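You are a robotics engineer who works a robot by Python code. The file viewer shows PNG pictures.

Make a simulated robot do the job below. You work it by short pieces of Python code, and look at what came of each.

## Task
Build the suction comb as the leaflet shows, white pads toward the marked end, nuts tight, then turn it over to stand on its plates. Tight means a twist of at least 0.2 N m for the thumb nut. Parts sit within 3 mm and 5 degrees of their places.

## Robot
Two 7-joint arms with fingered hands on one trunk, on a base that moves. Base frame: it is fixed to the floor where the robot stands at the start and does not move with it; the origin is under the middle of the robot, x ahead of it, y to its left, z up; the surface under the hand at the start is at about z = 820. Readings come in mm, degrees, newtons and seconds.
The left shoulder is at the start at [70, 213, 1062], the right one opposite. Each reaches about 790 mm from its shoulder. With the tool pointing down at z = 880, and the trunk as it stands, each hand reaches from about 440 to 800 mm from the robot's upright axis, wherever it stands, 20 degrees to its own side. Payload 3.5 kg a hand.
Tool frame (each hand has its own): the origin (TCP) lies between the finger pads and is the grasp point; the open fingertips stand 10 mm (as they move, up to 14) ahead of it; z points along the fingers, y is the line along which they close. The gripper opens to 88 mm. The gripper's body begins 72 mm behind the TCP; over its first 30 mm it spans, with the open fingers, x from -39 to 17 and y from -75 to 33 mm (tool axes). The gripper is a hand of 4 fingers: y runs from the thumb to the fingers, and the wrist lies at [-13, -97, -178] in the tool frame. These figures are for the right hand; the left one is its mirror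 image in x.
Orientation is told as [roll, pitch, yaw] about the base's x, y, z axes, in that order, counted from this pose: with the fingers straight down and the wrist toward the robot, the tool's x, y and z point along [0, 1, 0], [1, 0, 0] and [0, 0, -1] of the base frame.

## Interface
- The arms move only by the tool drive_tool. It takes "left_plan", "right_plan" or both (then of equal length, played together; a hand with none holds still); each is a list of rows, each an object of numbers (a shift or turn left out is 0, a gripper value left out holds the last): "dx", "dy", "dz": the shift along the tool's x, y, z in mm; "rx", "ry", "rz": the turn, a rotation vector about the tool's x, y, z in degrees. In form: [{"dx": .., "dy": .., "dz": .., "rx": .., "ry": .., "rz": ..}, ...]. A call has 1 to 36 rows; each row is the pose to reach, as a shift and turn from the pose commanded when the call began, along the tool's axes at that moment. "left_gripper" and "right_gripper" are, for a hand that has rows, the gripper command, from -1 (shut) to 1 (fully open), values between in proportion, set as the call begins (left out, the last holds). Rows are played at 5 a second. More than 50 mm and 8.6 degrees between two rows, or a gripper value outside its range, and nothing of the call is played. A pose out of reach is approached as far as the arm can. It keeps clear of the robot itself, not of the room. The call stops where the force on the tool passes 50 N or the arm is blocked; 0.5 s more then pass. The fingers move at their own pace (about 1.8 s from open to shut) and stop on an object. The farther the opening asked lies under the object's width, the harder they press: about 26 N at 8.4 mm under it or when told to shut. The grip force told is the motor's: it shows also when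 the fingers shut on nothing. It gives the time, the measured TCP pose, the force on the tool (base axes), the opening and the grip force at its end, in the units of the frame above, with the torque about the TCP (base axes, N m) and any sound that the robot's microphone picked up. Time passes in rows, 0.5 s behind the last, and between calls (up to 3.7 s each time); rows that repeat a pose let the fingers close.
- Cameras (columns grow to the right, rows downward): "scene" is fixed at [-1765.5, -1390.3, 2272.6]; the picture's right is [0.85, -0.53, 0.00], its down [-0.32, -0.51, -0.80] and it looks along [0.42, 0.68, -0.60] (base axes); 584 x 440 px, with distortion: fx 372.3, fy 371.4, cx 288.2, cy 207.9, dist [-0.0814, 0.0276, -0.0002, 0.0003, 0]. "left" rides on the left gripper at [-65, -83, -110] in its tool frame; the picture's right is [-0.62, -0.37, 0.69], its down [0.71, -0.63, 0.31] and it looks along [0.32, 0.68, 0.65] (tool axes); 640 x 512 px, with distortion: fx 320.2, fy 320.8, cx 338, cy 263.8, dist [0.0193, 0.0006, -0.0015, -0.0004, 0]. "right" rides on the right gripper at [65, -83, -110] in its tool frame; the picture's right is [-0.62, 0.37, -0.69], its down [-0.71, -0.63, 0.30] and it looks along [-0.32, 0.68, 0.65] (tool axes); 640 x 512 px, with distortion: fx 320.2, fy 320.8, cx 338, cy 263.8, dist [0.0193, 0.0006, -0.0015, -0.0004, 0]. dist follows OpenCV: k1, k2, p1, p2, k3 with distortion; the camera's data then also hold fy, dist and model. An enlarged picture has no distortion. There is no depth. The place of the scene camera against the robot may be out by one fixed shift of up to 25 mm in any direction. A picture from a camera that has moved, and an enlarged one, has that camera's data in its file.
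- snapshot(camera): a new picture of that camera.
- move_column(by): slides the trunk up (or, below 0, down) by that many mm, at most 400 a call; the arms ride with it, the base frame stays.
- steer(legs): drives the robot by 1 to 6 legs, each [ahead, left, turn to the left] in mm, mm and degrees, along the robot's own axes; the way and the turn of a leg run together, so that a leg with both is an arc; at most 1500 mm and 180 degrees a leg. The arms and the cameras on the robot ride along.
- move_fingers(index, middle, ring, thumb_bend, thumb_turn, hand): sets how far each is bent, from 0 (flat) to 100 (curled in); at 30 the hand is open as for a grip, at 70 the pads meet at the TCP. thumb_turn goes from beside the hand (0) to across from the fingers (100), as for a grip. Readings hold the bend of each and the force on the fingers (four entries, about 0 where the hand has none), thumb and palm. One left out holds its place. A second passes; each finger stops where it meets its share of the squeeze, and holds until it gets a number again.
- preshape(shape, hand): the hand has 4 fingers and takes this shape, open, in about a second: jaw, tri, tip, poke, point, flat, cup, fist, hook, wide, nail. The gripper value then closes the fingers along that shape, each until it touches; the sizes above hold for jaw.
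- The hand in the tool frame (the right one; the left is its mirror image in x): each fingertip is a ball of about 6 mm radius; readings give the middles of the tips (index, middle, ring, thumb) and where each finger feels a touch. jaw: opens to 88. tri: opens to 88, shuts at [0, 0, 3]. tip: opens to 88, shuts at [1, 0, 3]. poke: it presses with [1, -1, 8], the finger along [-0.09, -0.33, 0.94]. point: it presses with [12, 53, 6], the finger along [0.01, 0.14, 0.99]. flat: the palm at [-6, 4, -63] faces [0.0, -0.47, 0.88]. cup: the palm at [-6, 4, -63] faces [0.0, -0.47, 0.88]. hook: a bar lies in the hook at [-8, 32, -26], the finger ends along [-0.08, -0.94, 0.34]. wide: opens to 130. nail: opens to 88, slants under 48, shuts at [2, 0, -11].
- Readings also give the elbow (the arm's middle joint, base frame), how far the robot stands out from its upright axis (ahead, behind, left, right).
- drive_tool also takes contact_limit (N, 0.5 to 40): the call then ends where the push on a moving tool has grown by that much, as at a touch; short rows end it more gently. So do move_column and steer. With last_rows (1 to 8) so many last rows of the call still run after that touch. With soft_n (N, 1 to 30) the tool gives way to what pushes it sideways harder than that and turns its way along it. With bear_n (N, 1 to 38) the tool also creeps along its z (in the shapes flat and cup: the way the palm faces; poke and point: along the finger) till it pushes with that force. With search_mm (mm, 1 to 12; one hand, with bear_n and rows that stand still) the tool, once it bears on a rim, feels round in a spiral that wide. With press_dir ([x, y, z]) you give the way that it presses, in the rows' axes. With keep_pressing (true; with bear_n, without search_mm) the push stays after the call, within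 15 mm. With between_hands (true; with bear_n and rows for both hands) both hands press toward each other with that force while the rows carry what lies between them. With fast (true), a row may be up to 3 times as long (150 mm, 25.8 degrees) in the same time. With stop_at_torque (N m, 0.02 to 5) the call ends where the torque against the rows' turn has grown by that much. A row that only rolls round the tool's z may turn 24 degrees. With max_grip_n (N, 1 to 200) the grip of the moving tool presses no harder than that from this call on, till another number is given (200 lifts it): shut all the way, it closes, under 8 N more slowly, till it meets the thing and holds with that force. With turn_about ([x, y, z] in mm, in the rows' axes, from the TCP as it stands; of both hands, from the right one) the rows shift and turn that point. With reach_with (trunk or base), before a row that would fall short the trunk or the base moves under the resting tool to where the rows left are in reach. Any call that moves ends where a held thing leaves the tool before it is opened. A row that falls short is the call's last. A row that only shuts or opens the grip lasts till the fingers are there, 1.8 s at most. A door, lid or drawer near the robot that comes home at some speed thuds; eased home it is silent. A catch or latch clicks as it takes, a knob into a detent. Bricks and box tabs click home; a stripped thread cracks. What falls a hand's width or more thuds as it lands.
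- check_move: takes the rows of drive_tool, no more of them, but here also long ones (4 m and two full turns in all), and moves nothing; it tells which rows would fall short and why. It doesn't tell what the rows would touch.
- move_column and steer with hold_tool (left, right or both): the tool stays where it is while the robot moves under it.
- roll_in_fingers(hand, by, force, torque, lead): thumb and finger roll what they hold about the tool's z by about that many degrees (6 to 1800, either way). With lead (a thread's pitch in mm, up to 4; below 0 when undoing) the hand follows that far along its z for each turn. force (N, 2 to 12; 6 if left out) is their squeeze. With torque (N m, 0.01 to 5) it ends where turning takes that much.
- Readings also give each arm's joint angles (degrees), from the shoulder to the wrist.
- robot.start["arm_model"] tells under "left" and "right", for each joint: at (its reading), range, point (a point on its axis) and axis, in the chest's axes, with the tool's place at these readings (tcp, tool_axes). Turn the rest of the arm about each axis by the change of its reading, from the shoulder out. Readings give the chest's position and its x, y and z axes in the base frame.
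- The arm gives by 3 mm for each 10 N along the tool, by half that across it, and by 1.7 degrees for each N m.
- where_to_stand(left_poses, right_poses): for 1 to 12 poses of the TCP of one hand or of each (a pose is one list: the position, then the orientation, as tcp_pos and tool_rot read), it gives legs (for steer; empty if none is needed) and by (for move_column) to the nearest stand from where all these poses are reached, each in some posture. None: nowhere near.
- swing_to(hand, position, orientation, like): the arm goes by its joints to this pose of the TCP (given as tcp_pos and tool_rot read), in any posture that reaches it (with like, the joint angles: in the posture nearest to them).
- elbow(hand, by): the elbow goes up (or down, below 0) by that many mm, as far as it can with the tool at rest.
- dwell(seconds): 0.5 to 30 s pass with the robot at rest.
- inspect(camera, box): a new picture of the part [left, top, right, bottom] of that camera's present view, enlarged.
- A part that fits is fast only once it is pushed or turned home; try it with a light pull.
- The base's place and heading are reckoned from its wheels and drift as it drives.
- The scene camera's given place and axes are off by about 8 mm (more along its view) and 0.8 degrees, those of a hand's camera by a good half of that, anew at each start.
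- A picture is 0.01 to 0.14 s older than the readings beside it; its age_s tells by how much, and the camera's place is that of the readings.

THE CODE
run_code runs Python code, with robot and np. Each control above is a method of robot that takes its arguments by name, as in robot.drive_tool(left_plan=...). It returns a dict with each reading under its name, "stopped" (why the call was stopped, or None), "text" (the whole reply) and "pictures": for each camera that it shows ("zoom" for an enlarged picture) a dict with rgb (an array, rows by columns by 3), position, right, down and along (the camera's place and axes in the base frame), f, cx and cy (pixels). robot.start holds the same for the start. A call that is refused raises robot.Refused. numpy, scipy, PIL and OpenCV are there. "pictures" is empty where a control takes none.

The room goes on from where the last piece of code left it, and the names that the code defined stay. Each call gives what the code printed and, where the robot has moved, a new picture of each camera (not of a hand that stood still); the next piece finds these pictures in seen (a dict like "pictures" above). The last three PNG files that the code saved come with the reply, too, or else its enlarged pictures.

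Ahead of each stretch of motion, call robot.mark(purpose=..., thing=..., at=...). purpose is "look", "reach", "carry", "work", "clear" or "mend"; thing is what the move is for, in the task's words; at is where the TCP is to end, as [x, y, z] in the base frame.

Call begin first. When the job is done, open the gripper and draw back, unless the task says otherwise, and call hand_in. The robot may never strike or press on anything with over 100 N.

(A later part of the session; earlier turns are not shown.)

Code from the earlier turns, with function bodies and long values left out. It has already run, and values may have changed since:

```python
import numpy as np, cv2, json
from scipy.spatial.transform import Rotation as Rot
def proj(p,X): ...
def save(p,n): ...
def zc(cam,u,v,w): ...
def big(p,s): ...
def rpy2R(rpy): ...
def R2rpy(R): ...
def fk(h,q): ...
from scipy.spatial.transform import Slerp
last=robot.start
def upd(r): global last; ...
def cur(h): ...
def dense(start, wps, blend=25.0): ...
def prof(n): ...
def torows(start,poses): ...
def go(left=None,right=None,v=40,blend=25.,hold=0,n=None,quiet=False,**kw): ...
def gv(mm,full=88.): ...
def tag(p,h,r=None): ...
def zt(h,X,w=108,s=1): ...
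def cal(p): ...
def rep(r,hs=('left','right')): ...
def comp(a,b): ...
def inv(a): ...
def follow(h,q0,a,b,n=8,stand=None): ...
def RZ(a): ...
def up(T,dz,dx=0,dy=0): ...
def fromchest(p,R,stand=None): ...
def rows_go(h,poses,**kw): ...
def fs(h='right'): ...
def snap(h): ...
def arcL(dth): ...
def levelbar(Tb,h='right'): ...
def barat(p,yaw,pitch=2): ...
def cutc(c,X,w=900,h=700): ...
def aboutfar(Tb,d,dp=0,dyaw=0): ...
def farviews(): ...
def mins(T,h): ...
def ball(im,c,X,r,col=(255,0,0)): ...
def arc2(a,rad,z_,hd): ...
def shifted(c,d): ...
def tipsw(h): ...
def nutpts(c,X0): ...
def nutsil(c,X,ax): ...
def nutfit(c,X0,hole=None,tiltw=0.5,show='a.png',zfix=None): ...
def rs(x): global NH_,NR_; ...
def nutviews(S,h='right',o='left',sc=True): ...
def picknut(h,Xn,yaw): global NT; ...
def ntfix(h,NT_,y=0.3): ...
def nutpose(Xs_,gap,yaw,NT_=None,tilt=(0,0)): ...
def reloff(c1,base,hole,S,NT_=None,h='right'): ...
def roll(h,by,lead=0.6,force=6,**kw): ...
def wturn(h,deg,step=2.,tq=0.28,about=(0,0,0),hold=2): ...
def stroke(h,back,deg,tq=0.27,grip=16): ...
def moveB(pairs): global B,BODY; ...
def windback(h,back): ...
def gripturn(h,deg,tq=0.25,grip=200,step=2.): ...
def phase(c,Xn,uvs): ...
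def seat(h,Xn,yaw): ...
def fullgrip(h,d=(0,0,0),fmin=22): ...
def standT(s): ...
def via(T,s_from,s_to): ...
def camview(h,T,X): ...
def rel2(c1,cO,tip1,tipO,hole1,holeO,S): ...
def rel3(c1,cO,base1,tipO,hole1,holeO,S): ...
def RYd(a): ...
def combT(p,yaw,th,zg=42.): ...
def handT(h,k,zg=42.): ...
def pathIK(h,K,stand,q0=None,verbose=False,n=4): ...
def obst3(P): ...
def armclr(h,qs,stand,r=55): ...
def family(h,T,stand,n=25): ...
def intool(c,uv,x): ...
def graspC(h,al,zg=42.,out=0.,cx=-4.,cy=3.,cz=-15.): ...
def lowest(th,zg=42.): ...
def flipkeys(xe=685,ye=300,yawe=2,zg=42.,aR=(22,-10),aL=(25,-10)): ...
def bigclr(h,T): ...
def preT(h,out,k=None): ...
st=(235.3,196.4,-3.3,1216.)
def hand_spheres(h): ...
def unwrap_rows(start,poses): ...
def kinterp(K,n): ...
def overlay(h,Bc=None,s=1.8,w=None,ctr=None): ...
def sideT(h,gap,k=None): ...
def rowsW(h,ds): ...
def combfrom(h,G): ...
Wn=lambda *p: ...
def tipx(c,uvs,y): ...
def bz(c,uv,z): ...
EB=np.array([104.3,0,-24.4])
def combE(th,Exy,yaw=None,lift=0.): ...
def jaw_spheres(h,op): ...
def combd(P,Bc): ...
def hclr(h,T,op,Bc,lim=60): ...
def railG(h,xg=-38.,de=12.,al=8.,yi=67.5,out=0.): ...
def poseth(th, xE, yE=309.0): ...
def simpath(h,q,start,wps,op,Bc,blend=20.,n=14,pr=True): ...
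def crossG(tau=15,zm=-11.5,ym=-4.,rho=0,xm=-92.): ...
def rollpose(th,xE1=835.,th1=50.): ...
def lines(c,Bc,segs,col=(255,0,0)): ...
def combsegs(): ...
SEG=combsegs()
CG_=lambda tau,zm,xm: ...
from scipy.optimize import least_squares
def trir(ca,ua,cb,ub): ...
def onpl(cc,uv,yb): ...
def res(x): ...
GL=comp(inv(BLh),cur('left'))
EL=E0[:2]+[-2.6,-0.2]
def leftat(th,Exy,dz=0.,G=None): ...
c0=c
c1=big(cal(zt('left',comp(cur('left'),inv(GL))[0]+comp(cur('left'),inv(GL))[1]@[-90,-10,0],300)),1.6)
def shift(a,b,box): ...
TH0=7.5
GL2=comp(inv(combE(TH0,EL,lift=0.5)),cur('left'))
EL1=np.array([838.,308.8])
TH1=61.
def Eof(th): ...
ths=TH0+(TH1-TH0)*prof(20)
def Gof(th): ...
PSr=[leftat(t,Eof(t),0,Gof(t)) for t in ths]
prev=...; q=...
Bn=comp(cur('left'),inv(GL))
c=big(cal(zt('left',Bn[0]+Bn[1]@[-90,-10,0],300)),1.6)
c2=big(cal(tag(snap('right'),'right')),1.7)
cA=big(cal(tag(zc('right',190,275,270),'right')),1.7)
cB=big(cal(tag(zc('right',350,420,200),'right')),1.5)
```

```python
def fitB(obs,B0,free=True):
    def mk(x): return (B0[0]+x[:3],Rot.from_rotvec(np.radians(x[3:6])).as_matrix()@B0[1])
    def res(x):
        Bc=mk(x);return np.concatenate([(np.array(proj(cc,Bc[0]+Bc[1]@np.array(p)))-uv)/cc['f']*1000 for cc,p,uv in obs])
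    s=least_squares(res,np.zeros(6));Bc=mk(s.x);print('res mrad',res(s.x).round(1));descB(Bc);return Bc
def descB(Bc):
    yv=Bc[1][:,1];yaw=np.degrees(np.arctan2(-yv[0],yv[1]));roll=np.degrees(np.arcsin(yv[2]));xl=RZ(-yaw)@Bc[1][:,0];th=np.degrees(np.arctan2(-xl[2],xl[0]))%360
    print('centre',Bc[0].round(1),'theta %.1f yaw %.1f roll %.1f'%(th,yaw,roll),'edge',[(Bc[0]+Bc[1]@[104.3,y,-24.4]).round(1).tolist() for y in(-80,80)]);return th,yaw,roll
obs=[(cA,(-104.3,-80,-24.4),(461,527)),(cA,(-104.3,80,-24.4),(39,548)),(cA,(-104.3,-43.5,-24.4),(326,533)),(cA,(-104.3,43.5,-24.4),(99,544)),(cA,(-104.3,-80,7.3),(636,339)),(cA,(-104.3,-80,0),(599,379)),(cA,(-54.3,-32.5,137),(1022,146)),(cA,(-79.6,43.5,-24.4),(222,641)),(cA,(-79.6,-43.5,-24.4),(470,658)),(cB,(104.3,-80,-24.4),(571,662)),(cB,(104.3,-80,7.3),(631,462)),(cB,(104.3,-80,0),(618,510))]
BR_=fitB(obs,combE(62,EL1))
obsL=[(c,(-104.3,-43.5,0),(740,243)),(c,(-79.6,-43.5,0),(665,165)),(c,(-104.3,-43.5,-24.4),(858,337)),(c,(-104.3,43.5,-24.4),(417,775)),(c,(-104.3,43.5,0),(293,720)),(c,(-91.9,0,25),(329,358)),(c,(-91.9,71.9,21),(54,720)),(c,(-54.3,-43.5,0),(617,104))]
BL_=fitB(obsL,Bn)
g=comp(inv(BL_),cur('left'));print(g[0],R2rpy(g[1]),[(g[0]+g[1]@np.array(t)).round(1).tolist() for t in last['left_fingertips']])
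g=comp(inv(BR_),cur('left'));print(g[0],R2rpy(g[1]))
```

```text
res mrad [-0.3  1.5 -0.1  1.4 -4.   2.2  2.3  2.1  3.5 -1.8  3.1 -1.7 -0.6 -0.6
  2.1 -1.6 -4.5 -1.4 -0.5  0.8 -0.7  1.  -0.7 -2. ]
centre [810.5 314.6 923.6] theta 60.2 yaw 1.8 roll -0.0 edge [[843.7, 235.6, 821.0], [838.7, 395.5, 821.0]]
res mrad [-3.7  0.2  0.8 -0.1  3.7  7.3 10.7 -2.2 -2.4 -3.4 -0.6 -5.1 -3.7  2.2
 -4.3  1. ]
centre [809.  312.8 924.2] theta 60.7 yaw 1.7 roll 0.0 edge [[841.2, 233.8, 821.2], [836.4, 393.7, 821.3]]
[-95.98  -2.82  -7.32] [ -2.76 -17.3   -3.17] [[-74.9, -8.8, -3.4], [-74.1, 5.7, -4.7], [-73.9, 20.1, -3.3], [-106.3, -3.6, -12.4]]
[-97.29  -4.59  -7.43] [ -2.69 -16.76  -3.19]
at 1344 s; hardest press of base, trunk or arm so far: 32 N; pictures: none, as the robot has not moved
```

```python
qR=np.array(last['right_joint angles'])
for xg,de,al in((-34,12,0),(-34,12,2),(-38,12,0),(-38,12,2),(-34,15,0),(-38,15,1)):
    g=railG('right',xg,de,al);T=comp(BR_,g);q,t_,m_,e_=follow('right',qR,cur('right'),T,8,st)
    print(xg,de,al,T[0].round(),R2rpy(T[1]).round(),q.round(),armclr('right',[q],st),{k:v for k,v in hclr('right',T,46,BR_).items() if k in('tray','table','leaflet','stack','nut')},[(g[0]+g[1]@np.array(t)).round(1).tolist()[:2] for t in((5,22,3.7),(-9,22,2.7),(-23,22,.4),(0,-22,1.9))])
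print(last['right_elbow'],fromchest(fk('right',qR)[2][3],np.eye(3),st)[0])
```

```text
-34 12 0 [785. 242. 955.] [ 78. -30.   2.] [ 59.  21.  71.  69. -44. -12. -46.] {'tray': 25} {'stack': (-0.8, 0), 'nut': (25.1, 1), 'tray': (11.5, 22), 'table': (57.5, 22)} [[-44.8, -67.5], [-31.3, -71.4], [-18.1, -76.5], [-40.3, -70.3]]
-34 12 2 [785. 241. 955.] [ 77. -29.   4.] [ 60.  21.  70.  69. -43. -13. -45.] {'tray': 30} {'stack': (-1.1, 0), 'nut': (25.2, 1), 'tray': (15.4, 22)} [[-44.8, -67.5], [-31.3, -71.4], [-18.1, -76.5], [-40.6, -71.8]]
-38 12 0 [783. 242. 958.] [ 78. -30.   2.] [ 59.  22.  70.  71. -44. -11. -46.] {'tray': 29} {'stack': (-0.8, 0), 'nut': (21.3, 1), 'tray': (14.9, 22)} [[-48.8, -67.5], [-35.3, -71.4], [-22.1, -76.5], [-44.3, -70.3]]
-38 12 2 [783. 241. 958.] [ 77. -29.   4.] [ 61.  22.  69.  70. -43. -13. -45.] {'tray': 33} {'stack': (-1.1, 0), 'nut': (21.3, 1), 'tray': (18.9, 22)} [[-48.8, -67.5], [-35.3, -71.4], [-22.1, -76.5], [-44.6, -71.8]]
-34 15 0 [785. 241. 955.] [ 75. -30.   2.] [ 61.  22.  69.  73. -44.  -8. -48.] {'tray': 34} {'stack': (-0.8, 0), 'nut': (24.4, 1), 'tray': (19.7, 22)} [[-44.8, -67.5], [-31.5, -72.1], [-18.6, -77.9], [-40.4, -70.5]]
-38 15 1 [783. 241. 958.] [ 74. -30.   3.] [ 63.  23.  68.  74. -43.  -8. -47.] {'tray': 39} {'stack': (-0.9, 0), 'nut': (20.6, 1), 'tray': (25.2, 22)} [[-48.8, -67.5], [-35.5, -72.1], [-22.6, -77.9], [-44.6, -71.3]]
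[552.1, -138.7, 1143.8] [ 551.23 -142.03 1145.08]
at 1344 s; hardest press of base, trunk or arm so far: 32 N; pictures: none, as the robot has not moved
```

```python
RG=lambda out=0.: railG('right',-38,13,1,68.,out)
W_=[comp(BR_,RG(22)),comp(BR_,RG(0))]
q=simpath('right',qR,cur('right'),W_,lambda s:max(46,86-40*s*2),BR_,n=2,blend=10)
robot.mark(purpose='reach',thing='right rail of the suction comb',at=[float(x) for x in W_[-1][0].round()])
r=go(right=W_,v=6,blend=10,right_gripper=gv(46),contact_limit=4);fs('right');rep(r,['left']);fs('left')
g=comp(inv(BR_),cur('right'));print([(g[0]+g[1]@np.array(t)).round(1).tolist() for t in last['right_fingertips']])
cA=big(cal(zt('right',cur('right')[0],300)),1.7);save(lines(cA,BR_,SEG),'a.png')
cL=big(cal(zt('left',cur('right')[0],200)),1.5);save(cL,'b.png')
```

```text
[782. 212. 965.] [ 76. -29.   4.] [ 68  24  57  73 -51  -7 -39] 29 0.0 {'tray': 46}
   [783. 241. 958.] [ 76. -30.   3.] [ 63  21  65  71 -47  -9 -44] 35 0.0 {'tray': 35}
right len 62 {'nut': (21.2, 1, 0.97), 'tray': (19.9, 22, 0.97), 'bar': (6.9, 5, 0.97), 'rail': (7.0, 15, 0.82), 'stack': (0.5, 0, 0.97), 'cross': (38.3, 0, 0.97)}
t 1348.2 stopped: None 
  right [783.5, 238.8, 957.8] [76.4, -29.4, 3.0] F [-1.2, -2.1, 0.6] T [0.1, 0.0, -0.13] op 45.9 gf 0.1 q [72, 16, 42, 69, -62, 3, -32]
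  >> ['hardest press of base, trunk or arm so far: 32 N']
  t 1348.2 [49.0, 49.0, 48.0, 49.0, 100.0] [[5.3, 28.7, 3.0], [-9.4, 28.7, 2.8], [-23.5, 30.1, 0.2], [0.3, -29.5, 3.0]] 45.9 0.1 [2.5, 0.1, 0.0, 0.0, 0.0, 0.0]
t 1348.2 stopped: None 
  left [755.7, 308.3, 1004.2] [-6.3, 43.5, -2.3] F [2.1, 0.0, -11.9] T [-0.12, 0.3, 0.04] op 22.7 gf 26.5 q [111, 16, 58, 65, 74, -37, -37]
  >> ['hardest press of base, trunk or arm so far: 32 N']
  t 1348.2 [56.0, 57.0, 57.0, 63.0, 100.0] [[-3.8, 22.2, 2.6], [7.6, 21.3, 2.9], [22.8, 21.1, 1.0], [-0.2, -12.1, 1.5]] 22.7 26.5 [15.1, 10.8, 6.7, 0.0, 20.4, 0.0]
[[-48.5, -70.3, 20.2], [-34.3, -73.8, 20.2], [-21.1, -79.5, 21.6], [-44.1, -72.5, -38.0]]
at 1348 s; hardest press of base, trunk or arm so far: 32 N; pictures: scene, right, a.png, b.png
```

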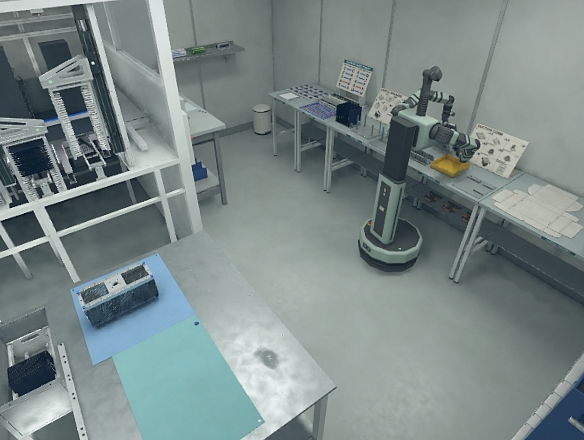

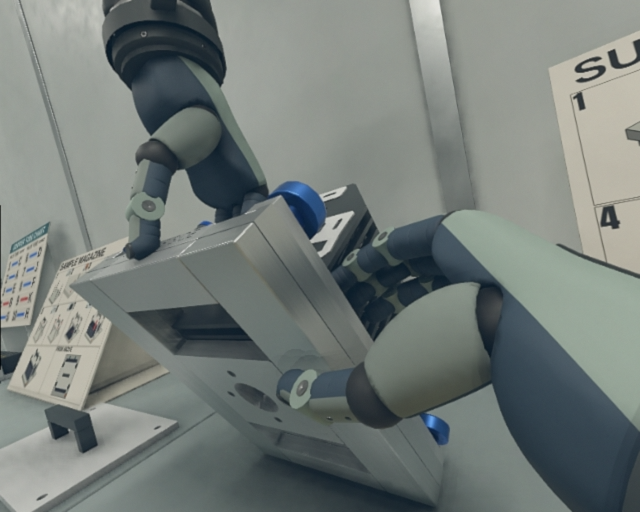

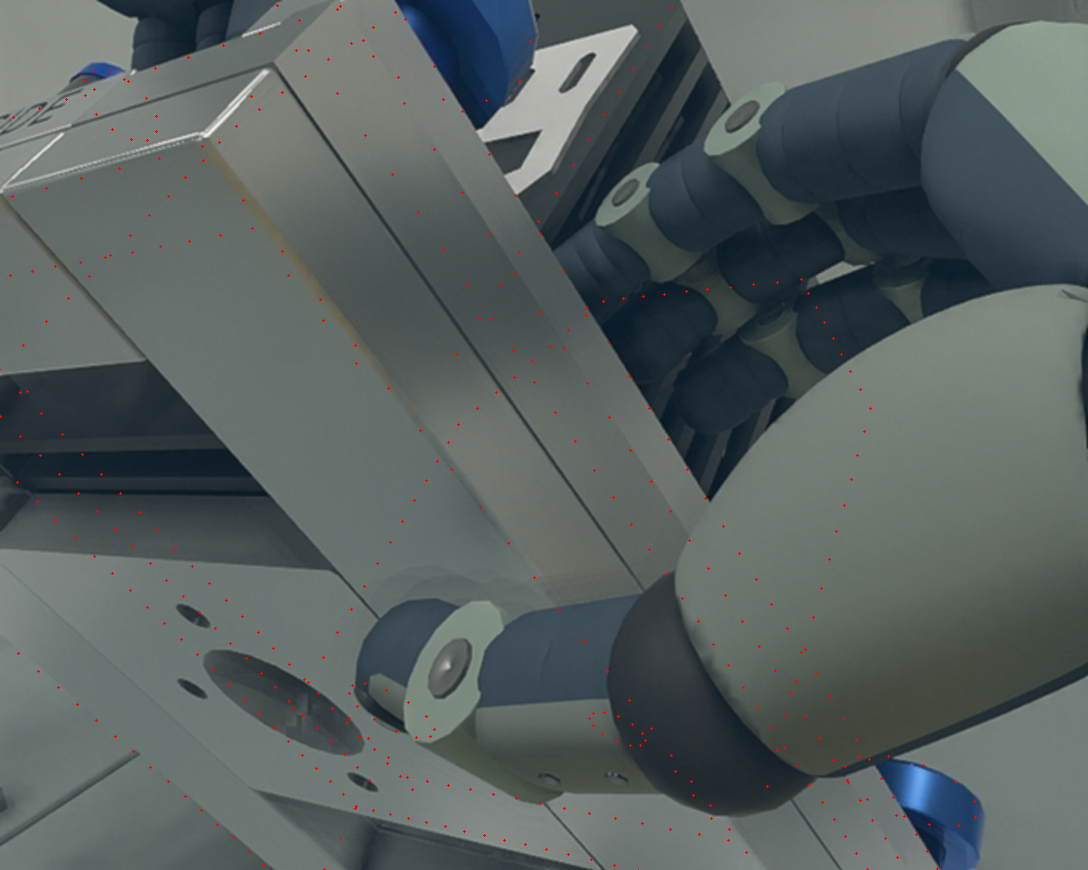

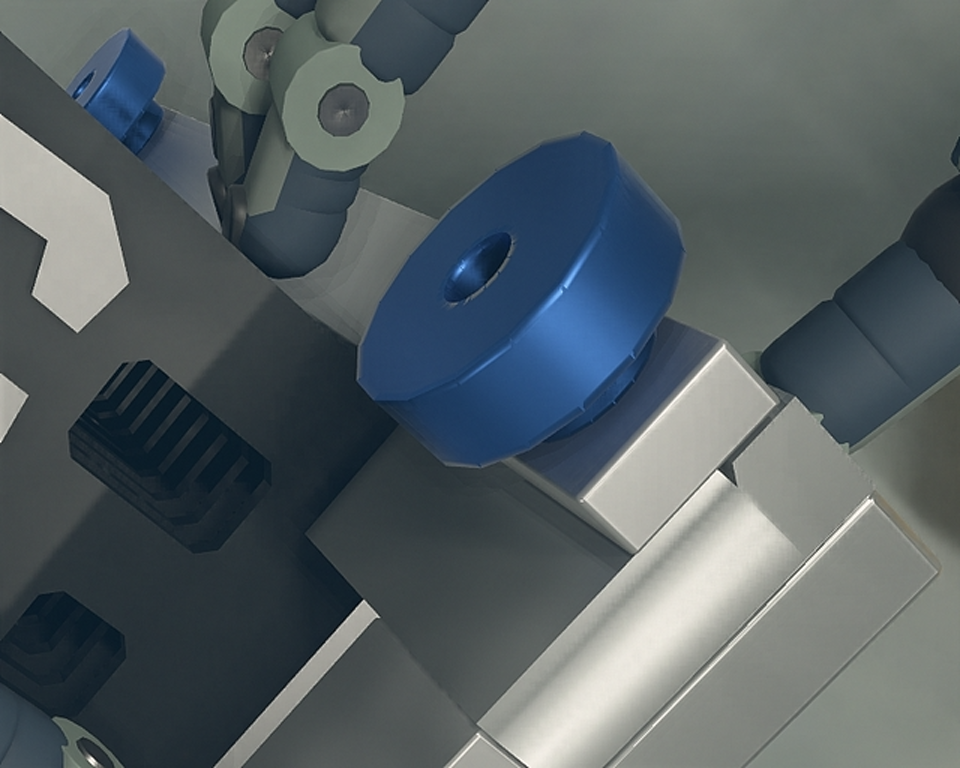

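```python
TRn=cur('right');it=TRn[0]+TRn[1]@np.array([5.3,25,3.])
Rn=BR_[1]@RZ(3.3)@BR_[1].T@TRn[1];Tn=(it-Rn@np.array([5.3,25,3.])+BR_[1]@[0,0.3,0.2],Rn)
g=comp(inv(BR_),Tn);print([(g[0]+g[1]@np.array(t)).round(1).tolist() for t in last['right_fingertips']],hclr('right',Tn,32,BR_)['tray'])
TLn=cur('left');Ln=up(TLn,-2.3,1.0)
pr=[Tn]*4;pl=[up(TLn,-1.2,.5),Ln,Ln,Ln]
r=upd(robot.drive_tool(right_plan=torows(TRn,pr),left_plan=torows(TLn,pl),right_gripper=-1.,max_grip_n=200));rep(r);fs('right');fs('left')
cA=big(cal(zt('right',cur('right')[0],300)),1.7);save(cA,'a.png')
cL=big(cal(zt('left',cur('right')[0],200)),1.5);save(cL,'b.png')
```

```text
[[-48.5, -70.0, 20.4], [-34.1, -72.7, 20.4], [-20.6, -77.6, 21.8], [-44.0, -71.9, -37.8]] (10.6, 22)
t 1349.5 stopped: None 
  left [754.3, 309.3, 1002.8] [-6.1, 43.5, -2.1] F [-3.1, 0.0, -10.4] T [-0.05, 0.3, 0.06] op 22.6 gf 25.8 q [112, 16, 54, 66, 71, -38, -36]
  right [785.6, 239.9, 959.3] [79.4, -29.9, 3.1] F [3.5, -1.8, 2.3] T [0.0, -0.1, 0.02] op 27.9 gf 0.0 q [70, 14, 44, 64, -64, 0, -29]
  >> ['hardest press of base, trunk or arm so far: 32 N']
  t 1349.5 [59.0, 60.0, 60.0, 54.0, 100.0] [[4.9, 17.3, 2.7], [-9.1, 15.9, 3.9], [-23.1, 17.0, 1.2], [-0.4, -26.0, 2.9]] 27.9 0.0 [0.1, 0.1, 0.0, 0.1, 1.1, 0.0]
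  t 1349.5 [57.0, 57.0, 57.0, 63.0, 100.0] [[-6.2, 20.8, 2.8], [9.8, 19.6, 3.1], [24.1, 20.3, -0.2], [-0.1, -12.7, 2.1]] 22.6 25.8 [15.3, 8.7, 5.4, 0.1, 22.5, 0.0]
at 1353 s; hardest press of base, trunk or arm so far: 32 N; pictures: scene, right, a.png, b.png
```

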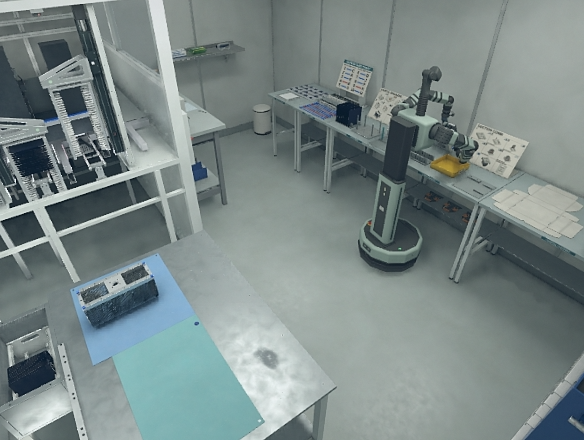

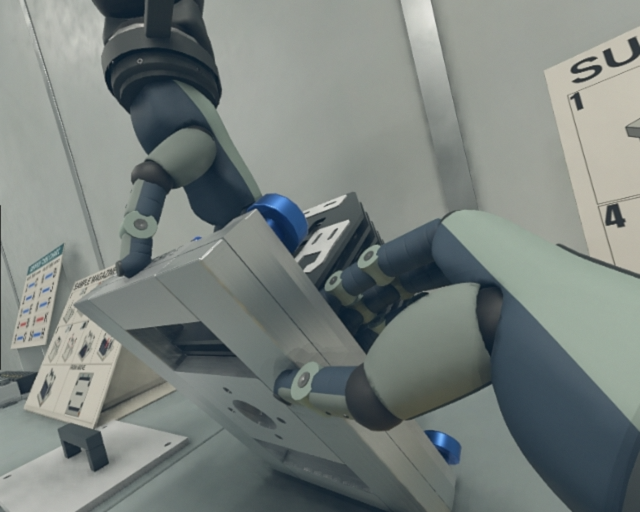

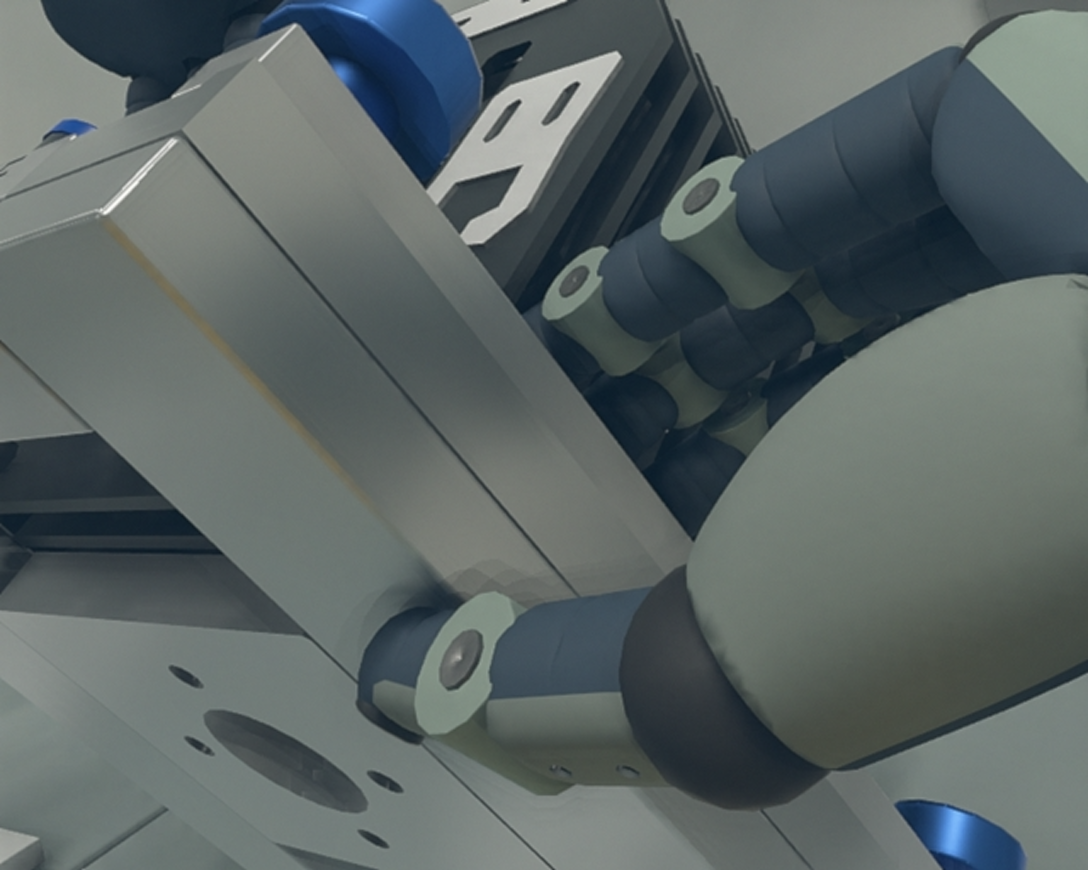

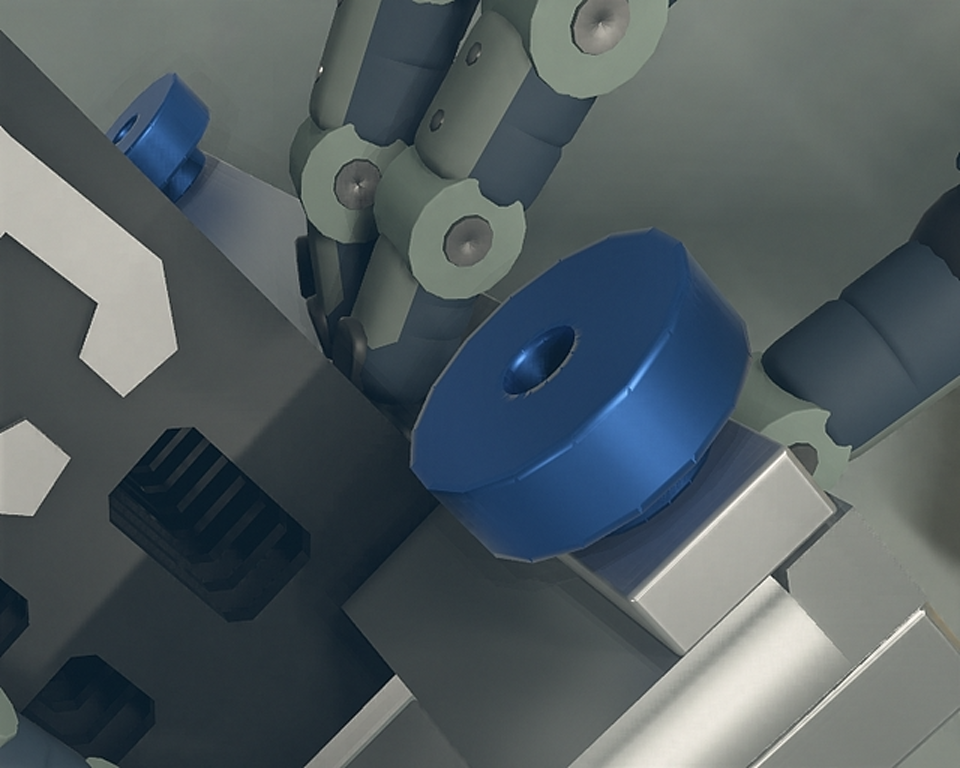

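```python
r=upd(robot.dwell(seconds=0.5));rep(r);fs('right');fs('left')
print([l for l in r['text'].split('\n') if 'touch' in l or 'feel' in l])
cA=big(cal(tag(snap('right'),'right')),2.0);save(cA,'a.png')
c=big(cal(zt('left',cur('left')[0]+[0,-10,0],300)),1.6);save(c,'b.png')
```

```text
t 1355.1 stopped: None 
  left [753.8, 310.1, 1003.5] [-6.1, 43.5, -2.3] F [-5.6, 4.3, -6.2] T [-0.08, 0.33, -0.08] op 21.7 gf 25.9 q [112, 15, 54, 66, 71, -39, -36]
  right [785.7, 240.1, 961.0] [79.8, -30.2, 2.7] F [4.0, -2.7, 4.3] T [0.03, -0.12, -0.1] op 10.7 gf 26.1 q [70, 14, 44, 64, -64, 0, -29]
  >> ['hardest press of base, trunk or arm so far: 32 N']
  t 1355.1 [64.0, 65.0, 64.0, 55.0, 99.0] [[6.4, 10.0, 2.5], [-9.3, 9.8, 5.1], [-23.9, 10.1, 5.2], [1.4, -30.3, 2.5]] 10.7 26.1 [0.0, 0.1, 0.0, 0.1, 29.7, 0.0]
  t 1355.1 [58.0, 58.0, 58.0, 63.0, 100.0] [[-5.6, 18.9, 2.4], [9.1, 19.6, 2.6], [24.1, 20.3, -0.2], [-0.2, -14.4, 2.9]] 21.7 25.9 [14.2, 7.8, 4.5, 0.0, 23.1, 0.0]
['left_touch: [[-6.3, 17.1, 1.6], [9.2, 16.0, 2.1], [23.5, 16.9, -0.9], [-0.1, -10.8, 2.9]]', 'right_touch: [-, -, -, [2.3, -26.6, 3.0]]']
at 1358 s; hardest press of base, trunk or arm so far: 32 N; pictures: scene, a.png, b.png
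```

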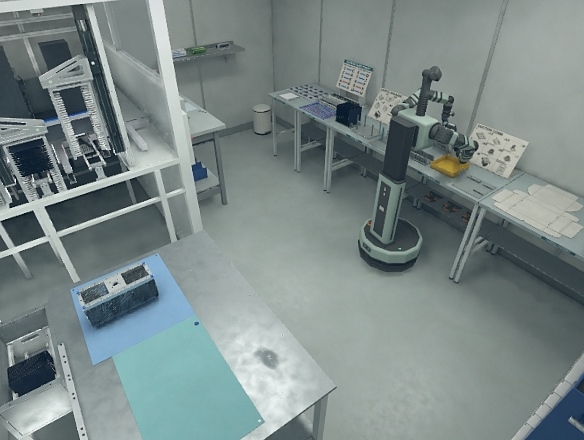

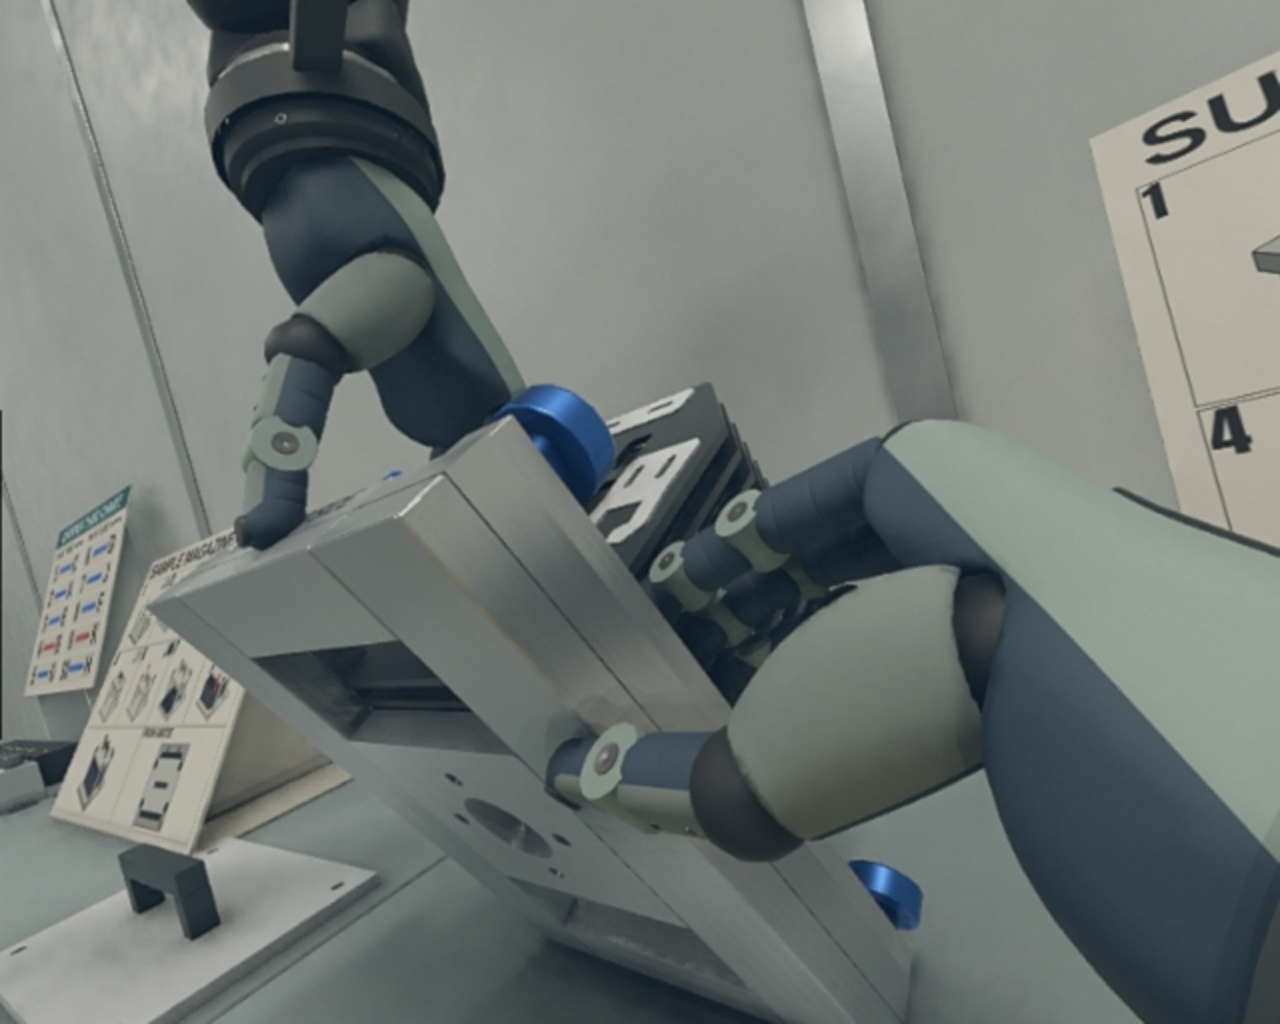

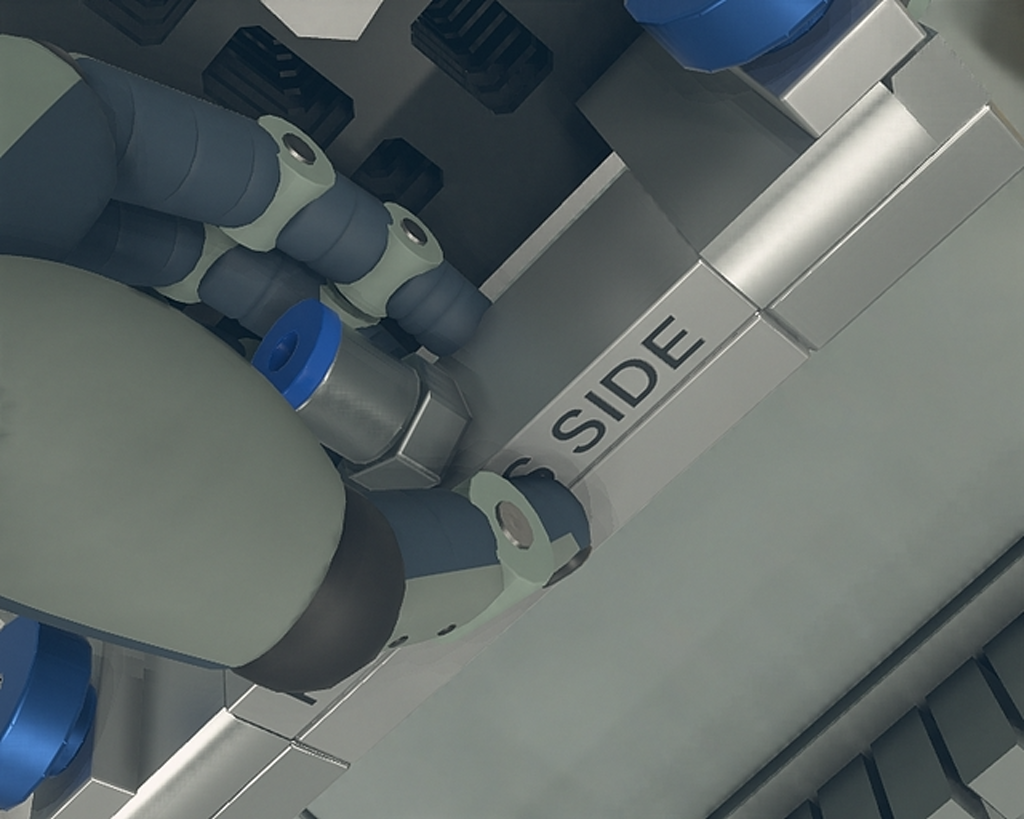

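```python
obs=[(cA,(-104.3,-80,-24.4),(400,516)),(cA,(-104.3,80,-24.4),(148,605)),(cA,(-104.3,-43.5,-24.4),(310,549)),(cA,(-104.3,-80,7.3),(511,416)),(cA,(-104.3,-80,0),(485,438)),(cA,(-54.3,-32.5,137),(709,383)),(cA,(-79.6,43.5,-24.4),(253,657)),(cA,(-79.6,-43.5,-24.4),(398,641)),(cA,(0,0,-24.4),(508,828))]
BR2=fitB(obs,BR_)
g=comp(inv(BR2),cur('right'));print(g[0],[(g[0]+g[1]@np.array(t)).round(1).tolist() for t in last['right_fingertips']])
cL=big(cal(zt('left',BR2[0]+BR2[1]@[-40,-72,18],107)),1.5);save(cL,'b.png')
cR=big(cal(zt('right',BR2[0]+BR2[1]@[-35,-80,14],130)),1.5)
im=cR['rgb'].astype(float);save(np.clip((im/255)**0.6*255,0,255).astype(np.uint8),'a.png')
```

```text
res mrad [-3.6  3.8  4.1  3.8 -4.9  3.5  3.9 -1.3  8.6 -3.5 -4.3  1.8  0.3 -2.1
 -4.3 -3.9 -0.9 -2.1]
centre [806.9 316.1 923.4] theta 60.5 yaw -1.1 roll 0.1 edge [[835.4, 235.7, 820.4], [838.6, 395.7, 820.8]]
[-42.55 -76.3    1.42] [[-48.6, -72.3, 11.1], [-32.7, -72.0, 11.1], [-18.3, -74.0, 11.7], [-43.2, -75.4, -29.0]]
at 1362 s; hardest press of base, trunk or arm so far: 32 N; pictures: b.png, a.png
```

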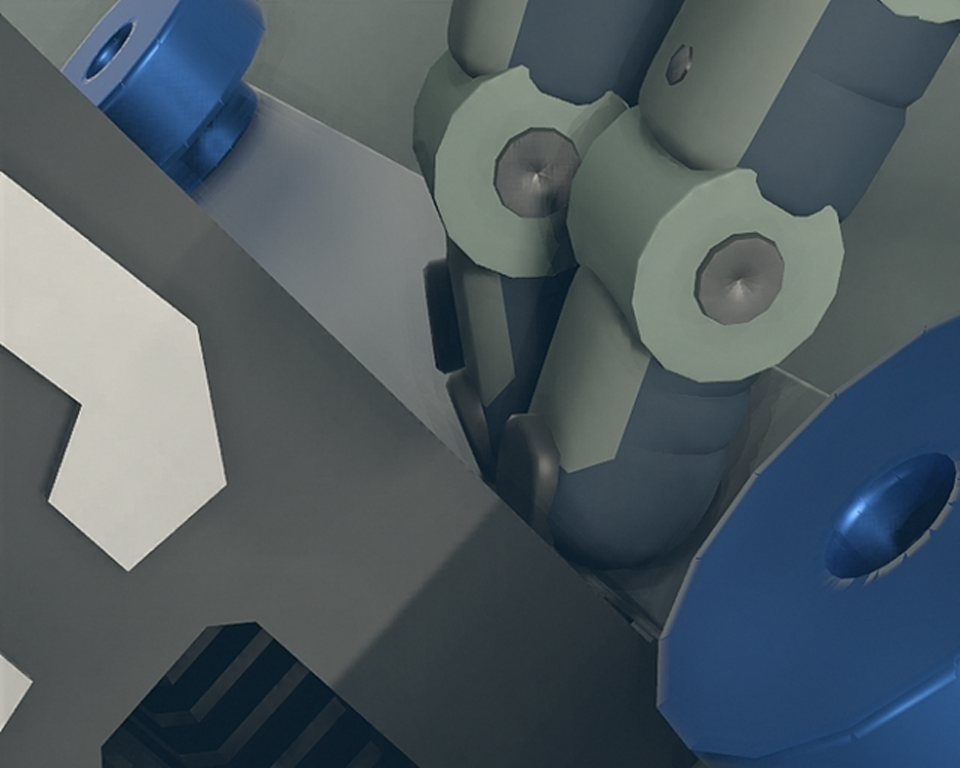

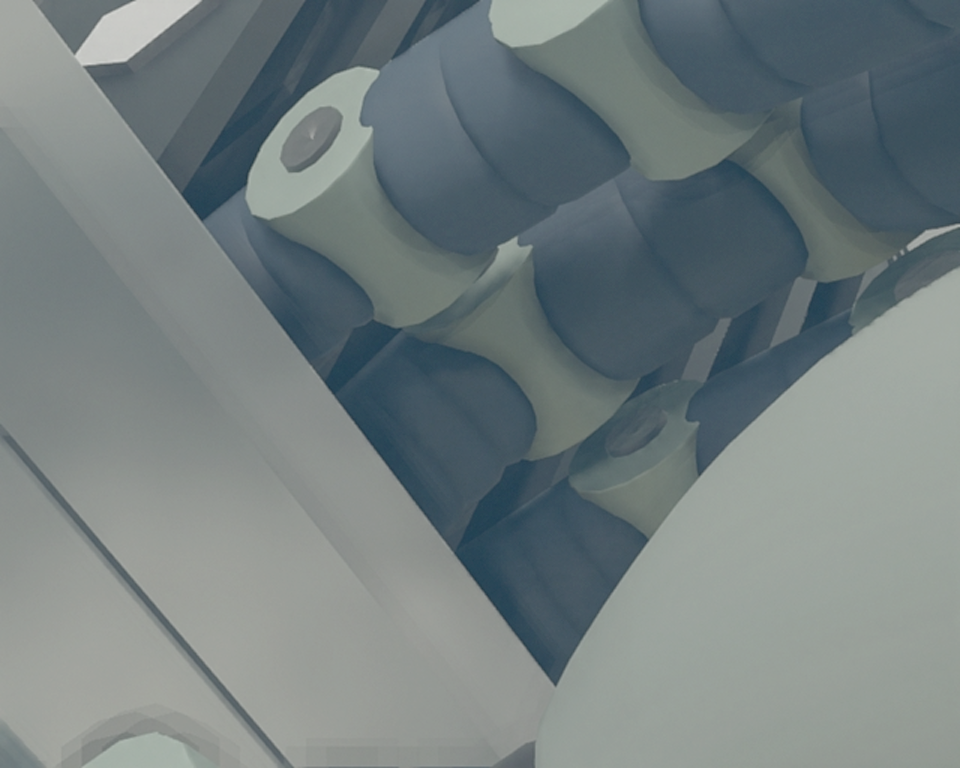

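```python
GR=comp(inv(BR2),cur('right'))
YW=-1.1;ER=(BR2[0]+BR2[1]@EB)[:2];TH2=75.
Bth=lambda th:combE(th,ER,yaw=YW,lift=0.6)
print(Bth(60.5)[0],BR2[0])
def LG(out=0.,al=-1.5,de=11.5,xg=-38,dz=4.):
    g=railG('left',xg,de,al,68.5,out);return (g[0]+[0,0,dz],g[1])
B2=Bth(TH2)
# exit path in the comb's frame, as offsets from the present pinch
TLn=cur('left');Rb=BR2[1]
def ex(dx,dz,dt,dy=0,rz=0): return (TLn[0]+Rb@[dx,dy,dz],RZ(rz)@Rb@RYd(-dt)@Rb.T@TLn[1])
EX=[ex(-0.5,7,0.5),ex(-3,18,2),ex(-7,34,6),ex(-24,52,16,8)]
Ls=comp(B2,LG(48))
mid=(np.array([800,400,1052.]),Slerp([0,1],Rot.from_matrix([EX[-1][1],Ls[1]]))(0.5).as_matrix())
mid2=(Ls[0]+[-4,4,30],Slerp([0,1],Rot.from_matrix([EX[-1][1],Ls[1]]))(0.9).as_matrix())
qL=np.array(last['left_joint angles'])
BLx=comp(TLn,inv(comp(inv(BL_),(np.array([755.8,308.3,1004.3]),rpy2R([-6.5,43.3,-2.4])))))
q=simpath('left',qL,TLn,EX,33,BLx,blend=8,n=4)
q=simpath('left',q,EX[-1],[mid,mid2,Ls],33,Bth(68),blend=25,n=8)
q2=simpath('left',q,Ls,[comp(B2,LG(0))],46,B2,n=2)
print(fromchest(fk('left',q2)[2][3],np.eye(3),st)[0])
simpath('right',np.array(last['right_joint angles']),cur('right'),[comp(Bth(t),GR) for t in(65,70,TH2)],32,B2,n=3)
```

```text
[806.86 316.26 923.39] [806.9  316.07 923.42]
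   [ 770.  310. 1017.] [-6. 41. -2.] [119  10  36  68  50 -49 -24] 29 0.0 {}
   [ 781.  310. 1029.] [-6. 36. -2.] [122  11  34  71  46 -46 -21] 33 0.0 {}
   [ 784.  314. 1039.] [-6. 32. -2.] [125  13  36  76  45 -41 -20] 35 0.0 {}
   [ 787.  317. 1050.] [-6. 28. -2.] [128  16  37  80  45 -35 -19] 38 0.0 {}
left len 96 {'rail': (18.1, 10, 0.0), 'bar': (37.5, 11, 0.0), 'cross': (-0.8, 0, 0.03), 'stack': (4.2, 12, 0.0), 'nut': (36.4, 10, 0.28), 'fit': (0.3, 5, 0.34)}
   [ 791.  338. 1051.] [-16.  22.  -5.] [128  29  42  87  42 -28 -21] 41 0.0 {}
   [ 794.  359. 1051.] [-25.  17.  -7.] [125  42  46  91  39 -23 -25] 43 0.0 {}
   [ 797.  380. 1052.] [-34.  11.  -8.] [120  54  52  93  34 -22 -30] 47 0.0 {}
   [ 800.  399. 1051.] [-43.   6.  -8.] [114  63  57  93  27 -23 -34] 51 0.0 {}
   [ 804.  412. 1038.] [-52.  -0.  -7.] [105  68  60  92  14 -26 -35] 51 0.0 {}
   [ 808.  425. 1025.] [-60.  -6.  -5.] [ 94  69  61  88  -4 -30 -32] 54 0.0 {}
   [ 811.  437. 1011.] [-69. -11.  -3.] [ 81  67  63  80 -26 -34 -25] 58 0.0 {}
   [816. 436. 978.] [-79. -15.   0.] [ 61  58  74  65 -46 -38 -15] 38 0.0 {'posts': 29}
left len 446 {'rail': (16.0, 15, 0.62), 'bar': (15.8, 15, 0.63), 'cross': (21.2, 5, 0.0), 'nut': (7.1, 10, 0.24), 'fit': (3.8, 0, 0.01), 'stack': (41.6, 10, 0.29)}
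   [818. 412. 974.] [-79. -15.   0.] [ 61  57  73  68 -44 -35 -18] 39 0.0 {'posts': 26}
   [819. 389. 969.] [-79. -15.   0.] [ 62  55  72  70 -43 -31 -21] 40 0.0 {'posts': 23}
left len 49 {'rail': (3.2, 15, 0.98), 'bar': (10.6, 0, 0.73), 'nut': (22.4, 0, 0.73), 'stack': (0.4, 0, 0.98), 'cross': (38.8, 15, 0.98)}
[ 491.83  621.41 1119.64]
   [798. 240. 965.] [ 80. -25.   3.] [ 66  18  60  65 -50  -9 -32] 29 0.0 {'tray': 39}
   [810. 240. 967.] [ 80. -21.   2.] [ 66  19  65  66 -42 -10 -30] 38 0.0 {'tray': 48}
   [822. 240. 969.] [ 81. -16.   2.] [ 67  19  67  65 -38 -10 -25] 42 0.0 {'tray': 56}
right len 79 {'rail': (-15.0, 0, 0.08), 'bar': (-9.8, 0, 0.49), 'cross': (30.9, 0, 0.0), 'stack': (2.3, 0, 0.38), 'nut': (17.5, 1, 0.3), 'tray': (12.4, 22, 0.0), 'leaflet': (44.4, 14, 0.99)}
at 1362 s; hardest press of base, trunk or arm so far: 32 N; pictures: none, as the robot has not moved
```

```python
EX=[ex(-0.3,7,0.),ex(-1.8,18,0.5),ex(-4,36,2),ex(-22,58,14,6)]
Ls=up(comp(B2,LG(50)),10)
sl_=Slerp([0,1],Rot.from_matrix([EX[-1][1],Ls[1]]))
mid=(np.array([802,405,1064.]),sl_(0.5).as_matrix());mid2=(Ls[0]+[-4,6,30],sl_(0.9).as_matrix())
q=simpath('left',qL,TLn,EX,33,BLx,blend=8,n=4)
for th in(61,68): simpath('left',q,EX[-1],[mid,mid2,Ls],33,Bth(th),blend=25,n=4,pr=False)
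Xa=dense(TLn,EX,8);Xb=dense(EX[-1],[mid,mid2,Ls],25)
if Xa[-1,3:]@Xb[0,3:]<0: Xb[:,3:]*=-1
X=np.vstack([Xa,Xb[1:]]);Lx=len(X)-1
steps=[0,3,6,9,12,15,18,22,26,30]+[33]*11+[28,20,12,5];ss=np.cumsum(steps)/np.sum(steps);ss[:]=ss
PL=[(y[:3],Rot.from_quat(y[3:]).as_matrix()) for y in np.array([np.interp(ss*Lx,np.arange(len(X)),X[:,j]) for j in range(7)]).T]
n=len(PL);k0=12
thr=np.r_[[60.5]*k0,60.5+(TH2-60.5)*prof(n-k0)]
PR=[up(comp(Bth(t),GR),-1.5*(t-60.5)/(TH2-60.5)) for t in thr]
PR=[(p-PR[0][0]+cur('right')[0],R@PR[0][1].T@cur('right')[1]) for p,R in PR]
for a,b,t in zip(PL,PR,thr): print(a[0].round(),R2rpy(a[1]).round(),'|',round(t,1),b[0].round(1),min(v[0] for k,v in hclr('left',a,33,Bth(t),200).items() if k in('rail','bar','nut','stack')))
plA=dict(left_plan=torows(cur('left'),PL),right_plan=torows(cur('right'),PR))
print(robot.check_move(**plA)['text'])
```

```text
[ 773.  310. 1017.] [-6. 43. -2.] [118   8  34  64  50 -54 -25] 29 0.0 {}
   [ 785.  311. 1030.] [-6. 39. -2.] [121   8  32  66  45 -53 -22] 31 0.0 {}
   [ 789.  313. 1040.] [-6. 34. -2.] [124  11  33  71  44 -46 -20] 32 0.0 {}
   [ 794.  315. 1051.] [-6. 30. -2.] [127  13  36  76  45 -40 -20] 35 0.0 {}
left len 104 {'rail': (18.1, 10, 0.0), 'bar': (37.5, 11, 0.0), 'cross': (-0.7, 0, 0.03), 'stack': (4.2, 12, 0.0), 'nut': (36.7, 12, 0.0), 'fit': (2.7, 5, 0.32)}
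left len 449 {'cross': (42.3, 15, 0.0), 'stack': (34.1, 11, 0.0), 'fit': (26.7, 5, 0.0), 'nut': (26.0, 15, 0.7), 'bar': (33.6, 15, 0.67), 'rail': (35.6, 15, 1.0)}
left len 449 {'rail': (26.5, 15, 0.67), 'bar': (25.7, 15, 0.66), 'cross': (26.6, 5, 0.0), 'stack': (44.3, 11, 0.0), 'nut': (13.2, 10, 0.23), 'fit': (5.0, 5, 0.0)}
[ 754.  310. 1004.] [-6. 43. -2.] | 60.5 [785.7 240.1 961. ] 4.4
[ 756.  310. 1005.] [-6. 43. -2.] | 60.5 [785.7 240.1 961. ] 4.6
[ 760.  310. 1008.] [-6. 43. -2.] | 60.5 [785.7 240.1 961. ] 5.0
[ 767.  310. 1012.] [-6. 43. -2.] | 60.5 [785.7 240.1 961. ] 6.2
[ 776.  310. 1019.] [-6. 42. -2.] | 60.5 [785.7 240.1 961. ] 8.0
[ 784.  310. 1027.] [-6. 41. -2.] | 60.5 [785.7 240.1 961. ] 11.4
[ 787.  311. 1034.] [-6. 37. -2.] | 60.5 [785.7 240.1 961. ] 18.3
[ 790.  313. 1043.] [-6. 33. -2.] | 60.5 [785.7 240.1 961. ] 26.0
[ 794.  317. 1051.] [-7. 29. -2.] | 60.5 [785.7 240.1 961. ] 33.3
[ 795.  329. 1053.] [-12.  26.  -4.] | 60.5 [785.7 240.1 961. ] 33.7
[ 796.  341. 1055.] [-18.  23.  -6.] | 60.5 [785.7 240.1 961. ] 34.3
[ 797.  354. 1057.] [-23.  20.  -7.] | 60.5 [785.7 240.1 961. ] 34.8
[ 798.  367. 1059.] [-28.  17.  -8.] | 60.9 [786.6 240.1 961.3] 35.4
[ 800.  380. 1060.] [-33.  13.  -8.] | 61.7 [788.7 240.  961.9] 32.1
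[ 801.  393. 1062.] [-38.  10.  -8.] | 63.0 [792.  240.  962.8] 31.8
[ 802.  404. 1062.] [-43.   7.  -8.] | 64.4 [795.5 239.9 963.7] 33.1
[ 804.  412. 1056.] [-48.   3.  -8.] | 65.8 [799.  239.8 964.5] 29.8
[ 806.  419. 1048.] [-53.  -0.  -7.] | 67.3 [802.6 239.8 965.2] 25.9
[ 807.  426. 1039.] [-58.  -4.  -6.] | 68.7 [806.2 239.7 965.8] 26.6
[ 809.  433. 1031.] [-63.  -7.  -5.] | 70.1 [809.8 239.6 966.3] 27.3
[ 811.  440. 1023.] [-68. -10.  -3.] | 71.5 [813.4 239.6 966.8] 30.0
[ 813.  442. 1012.] [-73. -12.  -2.] | 72.9 [817.  239.5 967.1] 30.8
[ 815.  440. 1000.] [-76. -14.  -1.] | 74.1 [820.  239.4 967.4] 30.5
[816. 438. 992.] [-78. -15.   0.] | 74.8 [821.9 239.4 967.5] 31.6
[816. 438. 989.] [-79. -15.   0.] | 75.0 [822.5 239.4 967.5] 32.4
every row is in reach
left fingertips at the last pose, as now bent (base frame): [[829.0, 433.0, 996.0], [836.0, 436.0, 985.0], [838.0, 442.0, 971.0], [803.0, 433.0, 984.0]]
right fingertips at the last pose, as now bent (base frame): [[828.0, 248.0, 972.0], [832.0, 246.0, 956.0], [836.0, 243.0, 943.0], [790.0, 244.0, 958.0]]
at 1365 s; hardest press of base, trunk or arm so far: 32 N; pictures: scene, left
```

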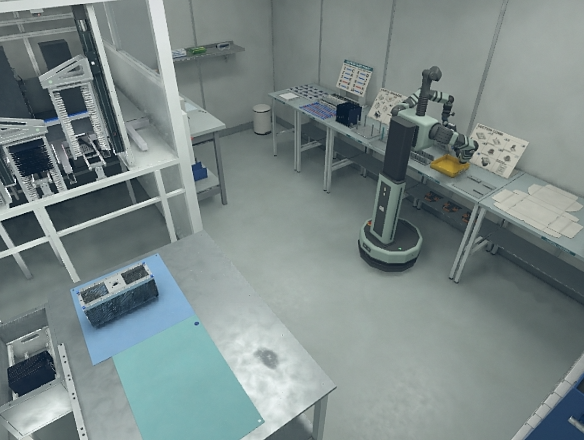

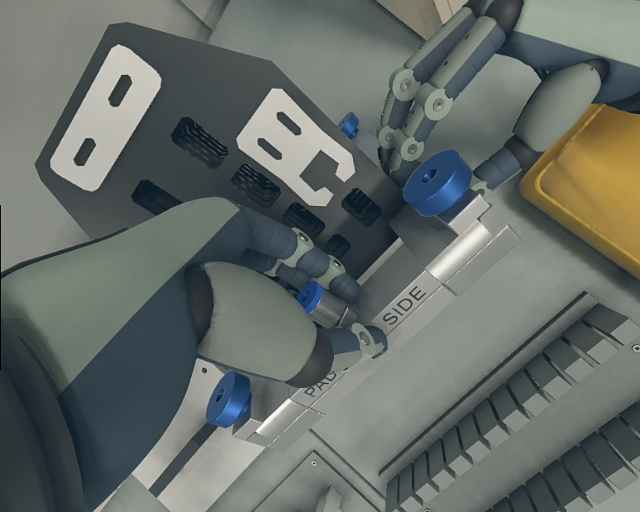

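```python
r=upd(robot.dwell(seconds=0.5));rep(r);fs('right');fs('left')
print([l for l in r['text'].split('\n') if 'touch' in l or 'feel' in l])
cA=big(cal(tag(snap('right'),'right')),2.0);save(cA,'a.png')
c=big(cal(zt('left',cur('left')[0]+[0,-10,0],300)),1.6);save(c,'b.png')
```

```text
t 1367.1 stopped: None 
  left [755.4, 309.7, 1006.6] [-6.0, 42.6, -2.2] F [-3.1, 2.9, -1.4] T [0.04, -0.11, 0.02] op 17.2 gf 25.8 q [112, 16, 55, 66, 71, -38, -36]
  right [784.0, 241.2, 959.6] [79.7, -30.1, 2.8] F [1.6, -2.0, 2.5] T [0.04, -0.14, -0.08] op 10.7 gf 26.1 q [70, 14, 44, 64, -64, 0, -29]
  >> ['hardest press of base, trunk or arm so far: 32 N']
  t 1367.1 [65.0, 65.0, 64.0, 55.0, 99.0] [[6.4, 10.0, 2.5], [-9.3, 9.8, 5.1], [-23.9, 10.1, 5.2], [1.4, -30.3, 2.5]] 10.7 26.1 [0.4, 0.1, 0.0, 0.0, 29.6, 0.0]
  t 1367.1 [63.0, 60.0, 62.0, 64.0, 100.0] [[-5.2, 14.7, 1.5], [8.9, 17.1, 1.3], [23.3, 16.7, -0.6], [-0.2, -14.4, 2.9]] 17.2 25.8 [13.6, 9.2, 4.4, 0.0, 22.0, 0.0]
['left_touch: [[-6.9, 15.0, 9.9], [9.0, 15.2, 5.9], [26.4, 15.3, 4.4], [-0.2, -10.9, 4.7]]', 'right_touch: [[5.0, 12.4, 11.4], -, -, [1.7, -27.1, 3.2]]']
at 1370 s; hardest press of base, trunk or arm so far: 32 N; pictures: scene, a.png, b.png
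```

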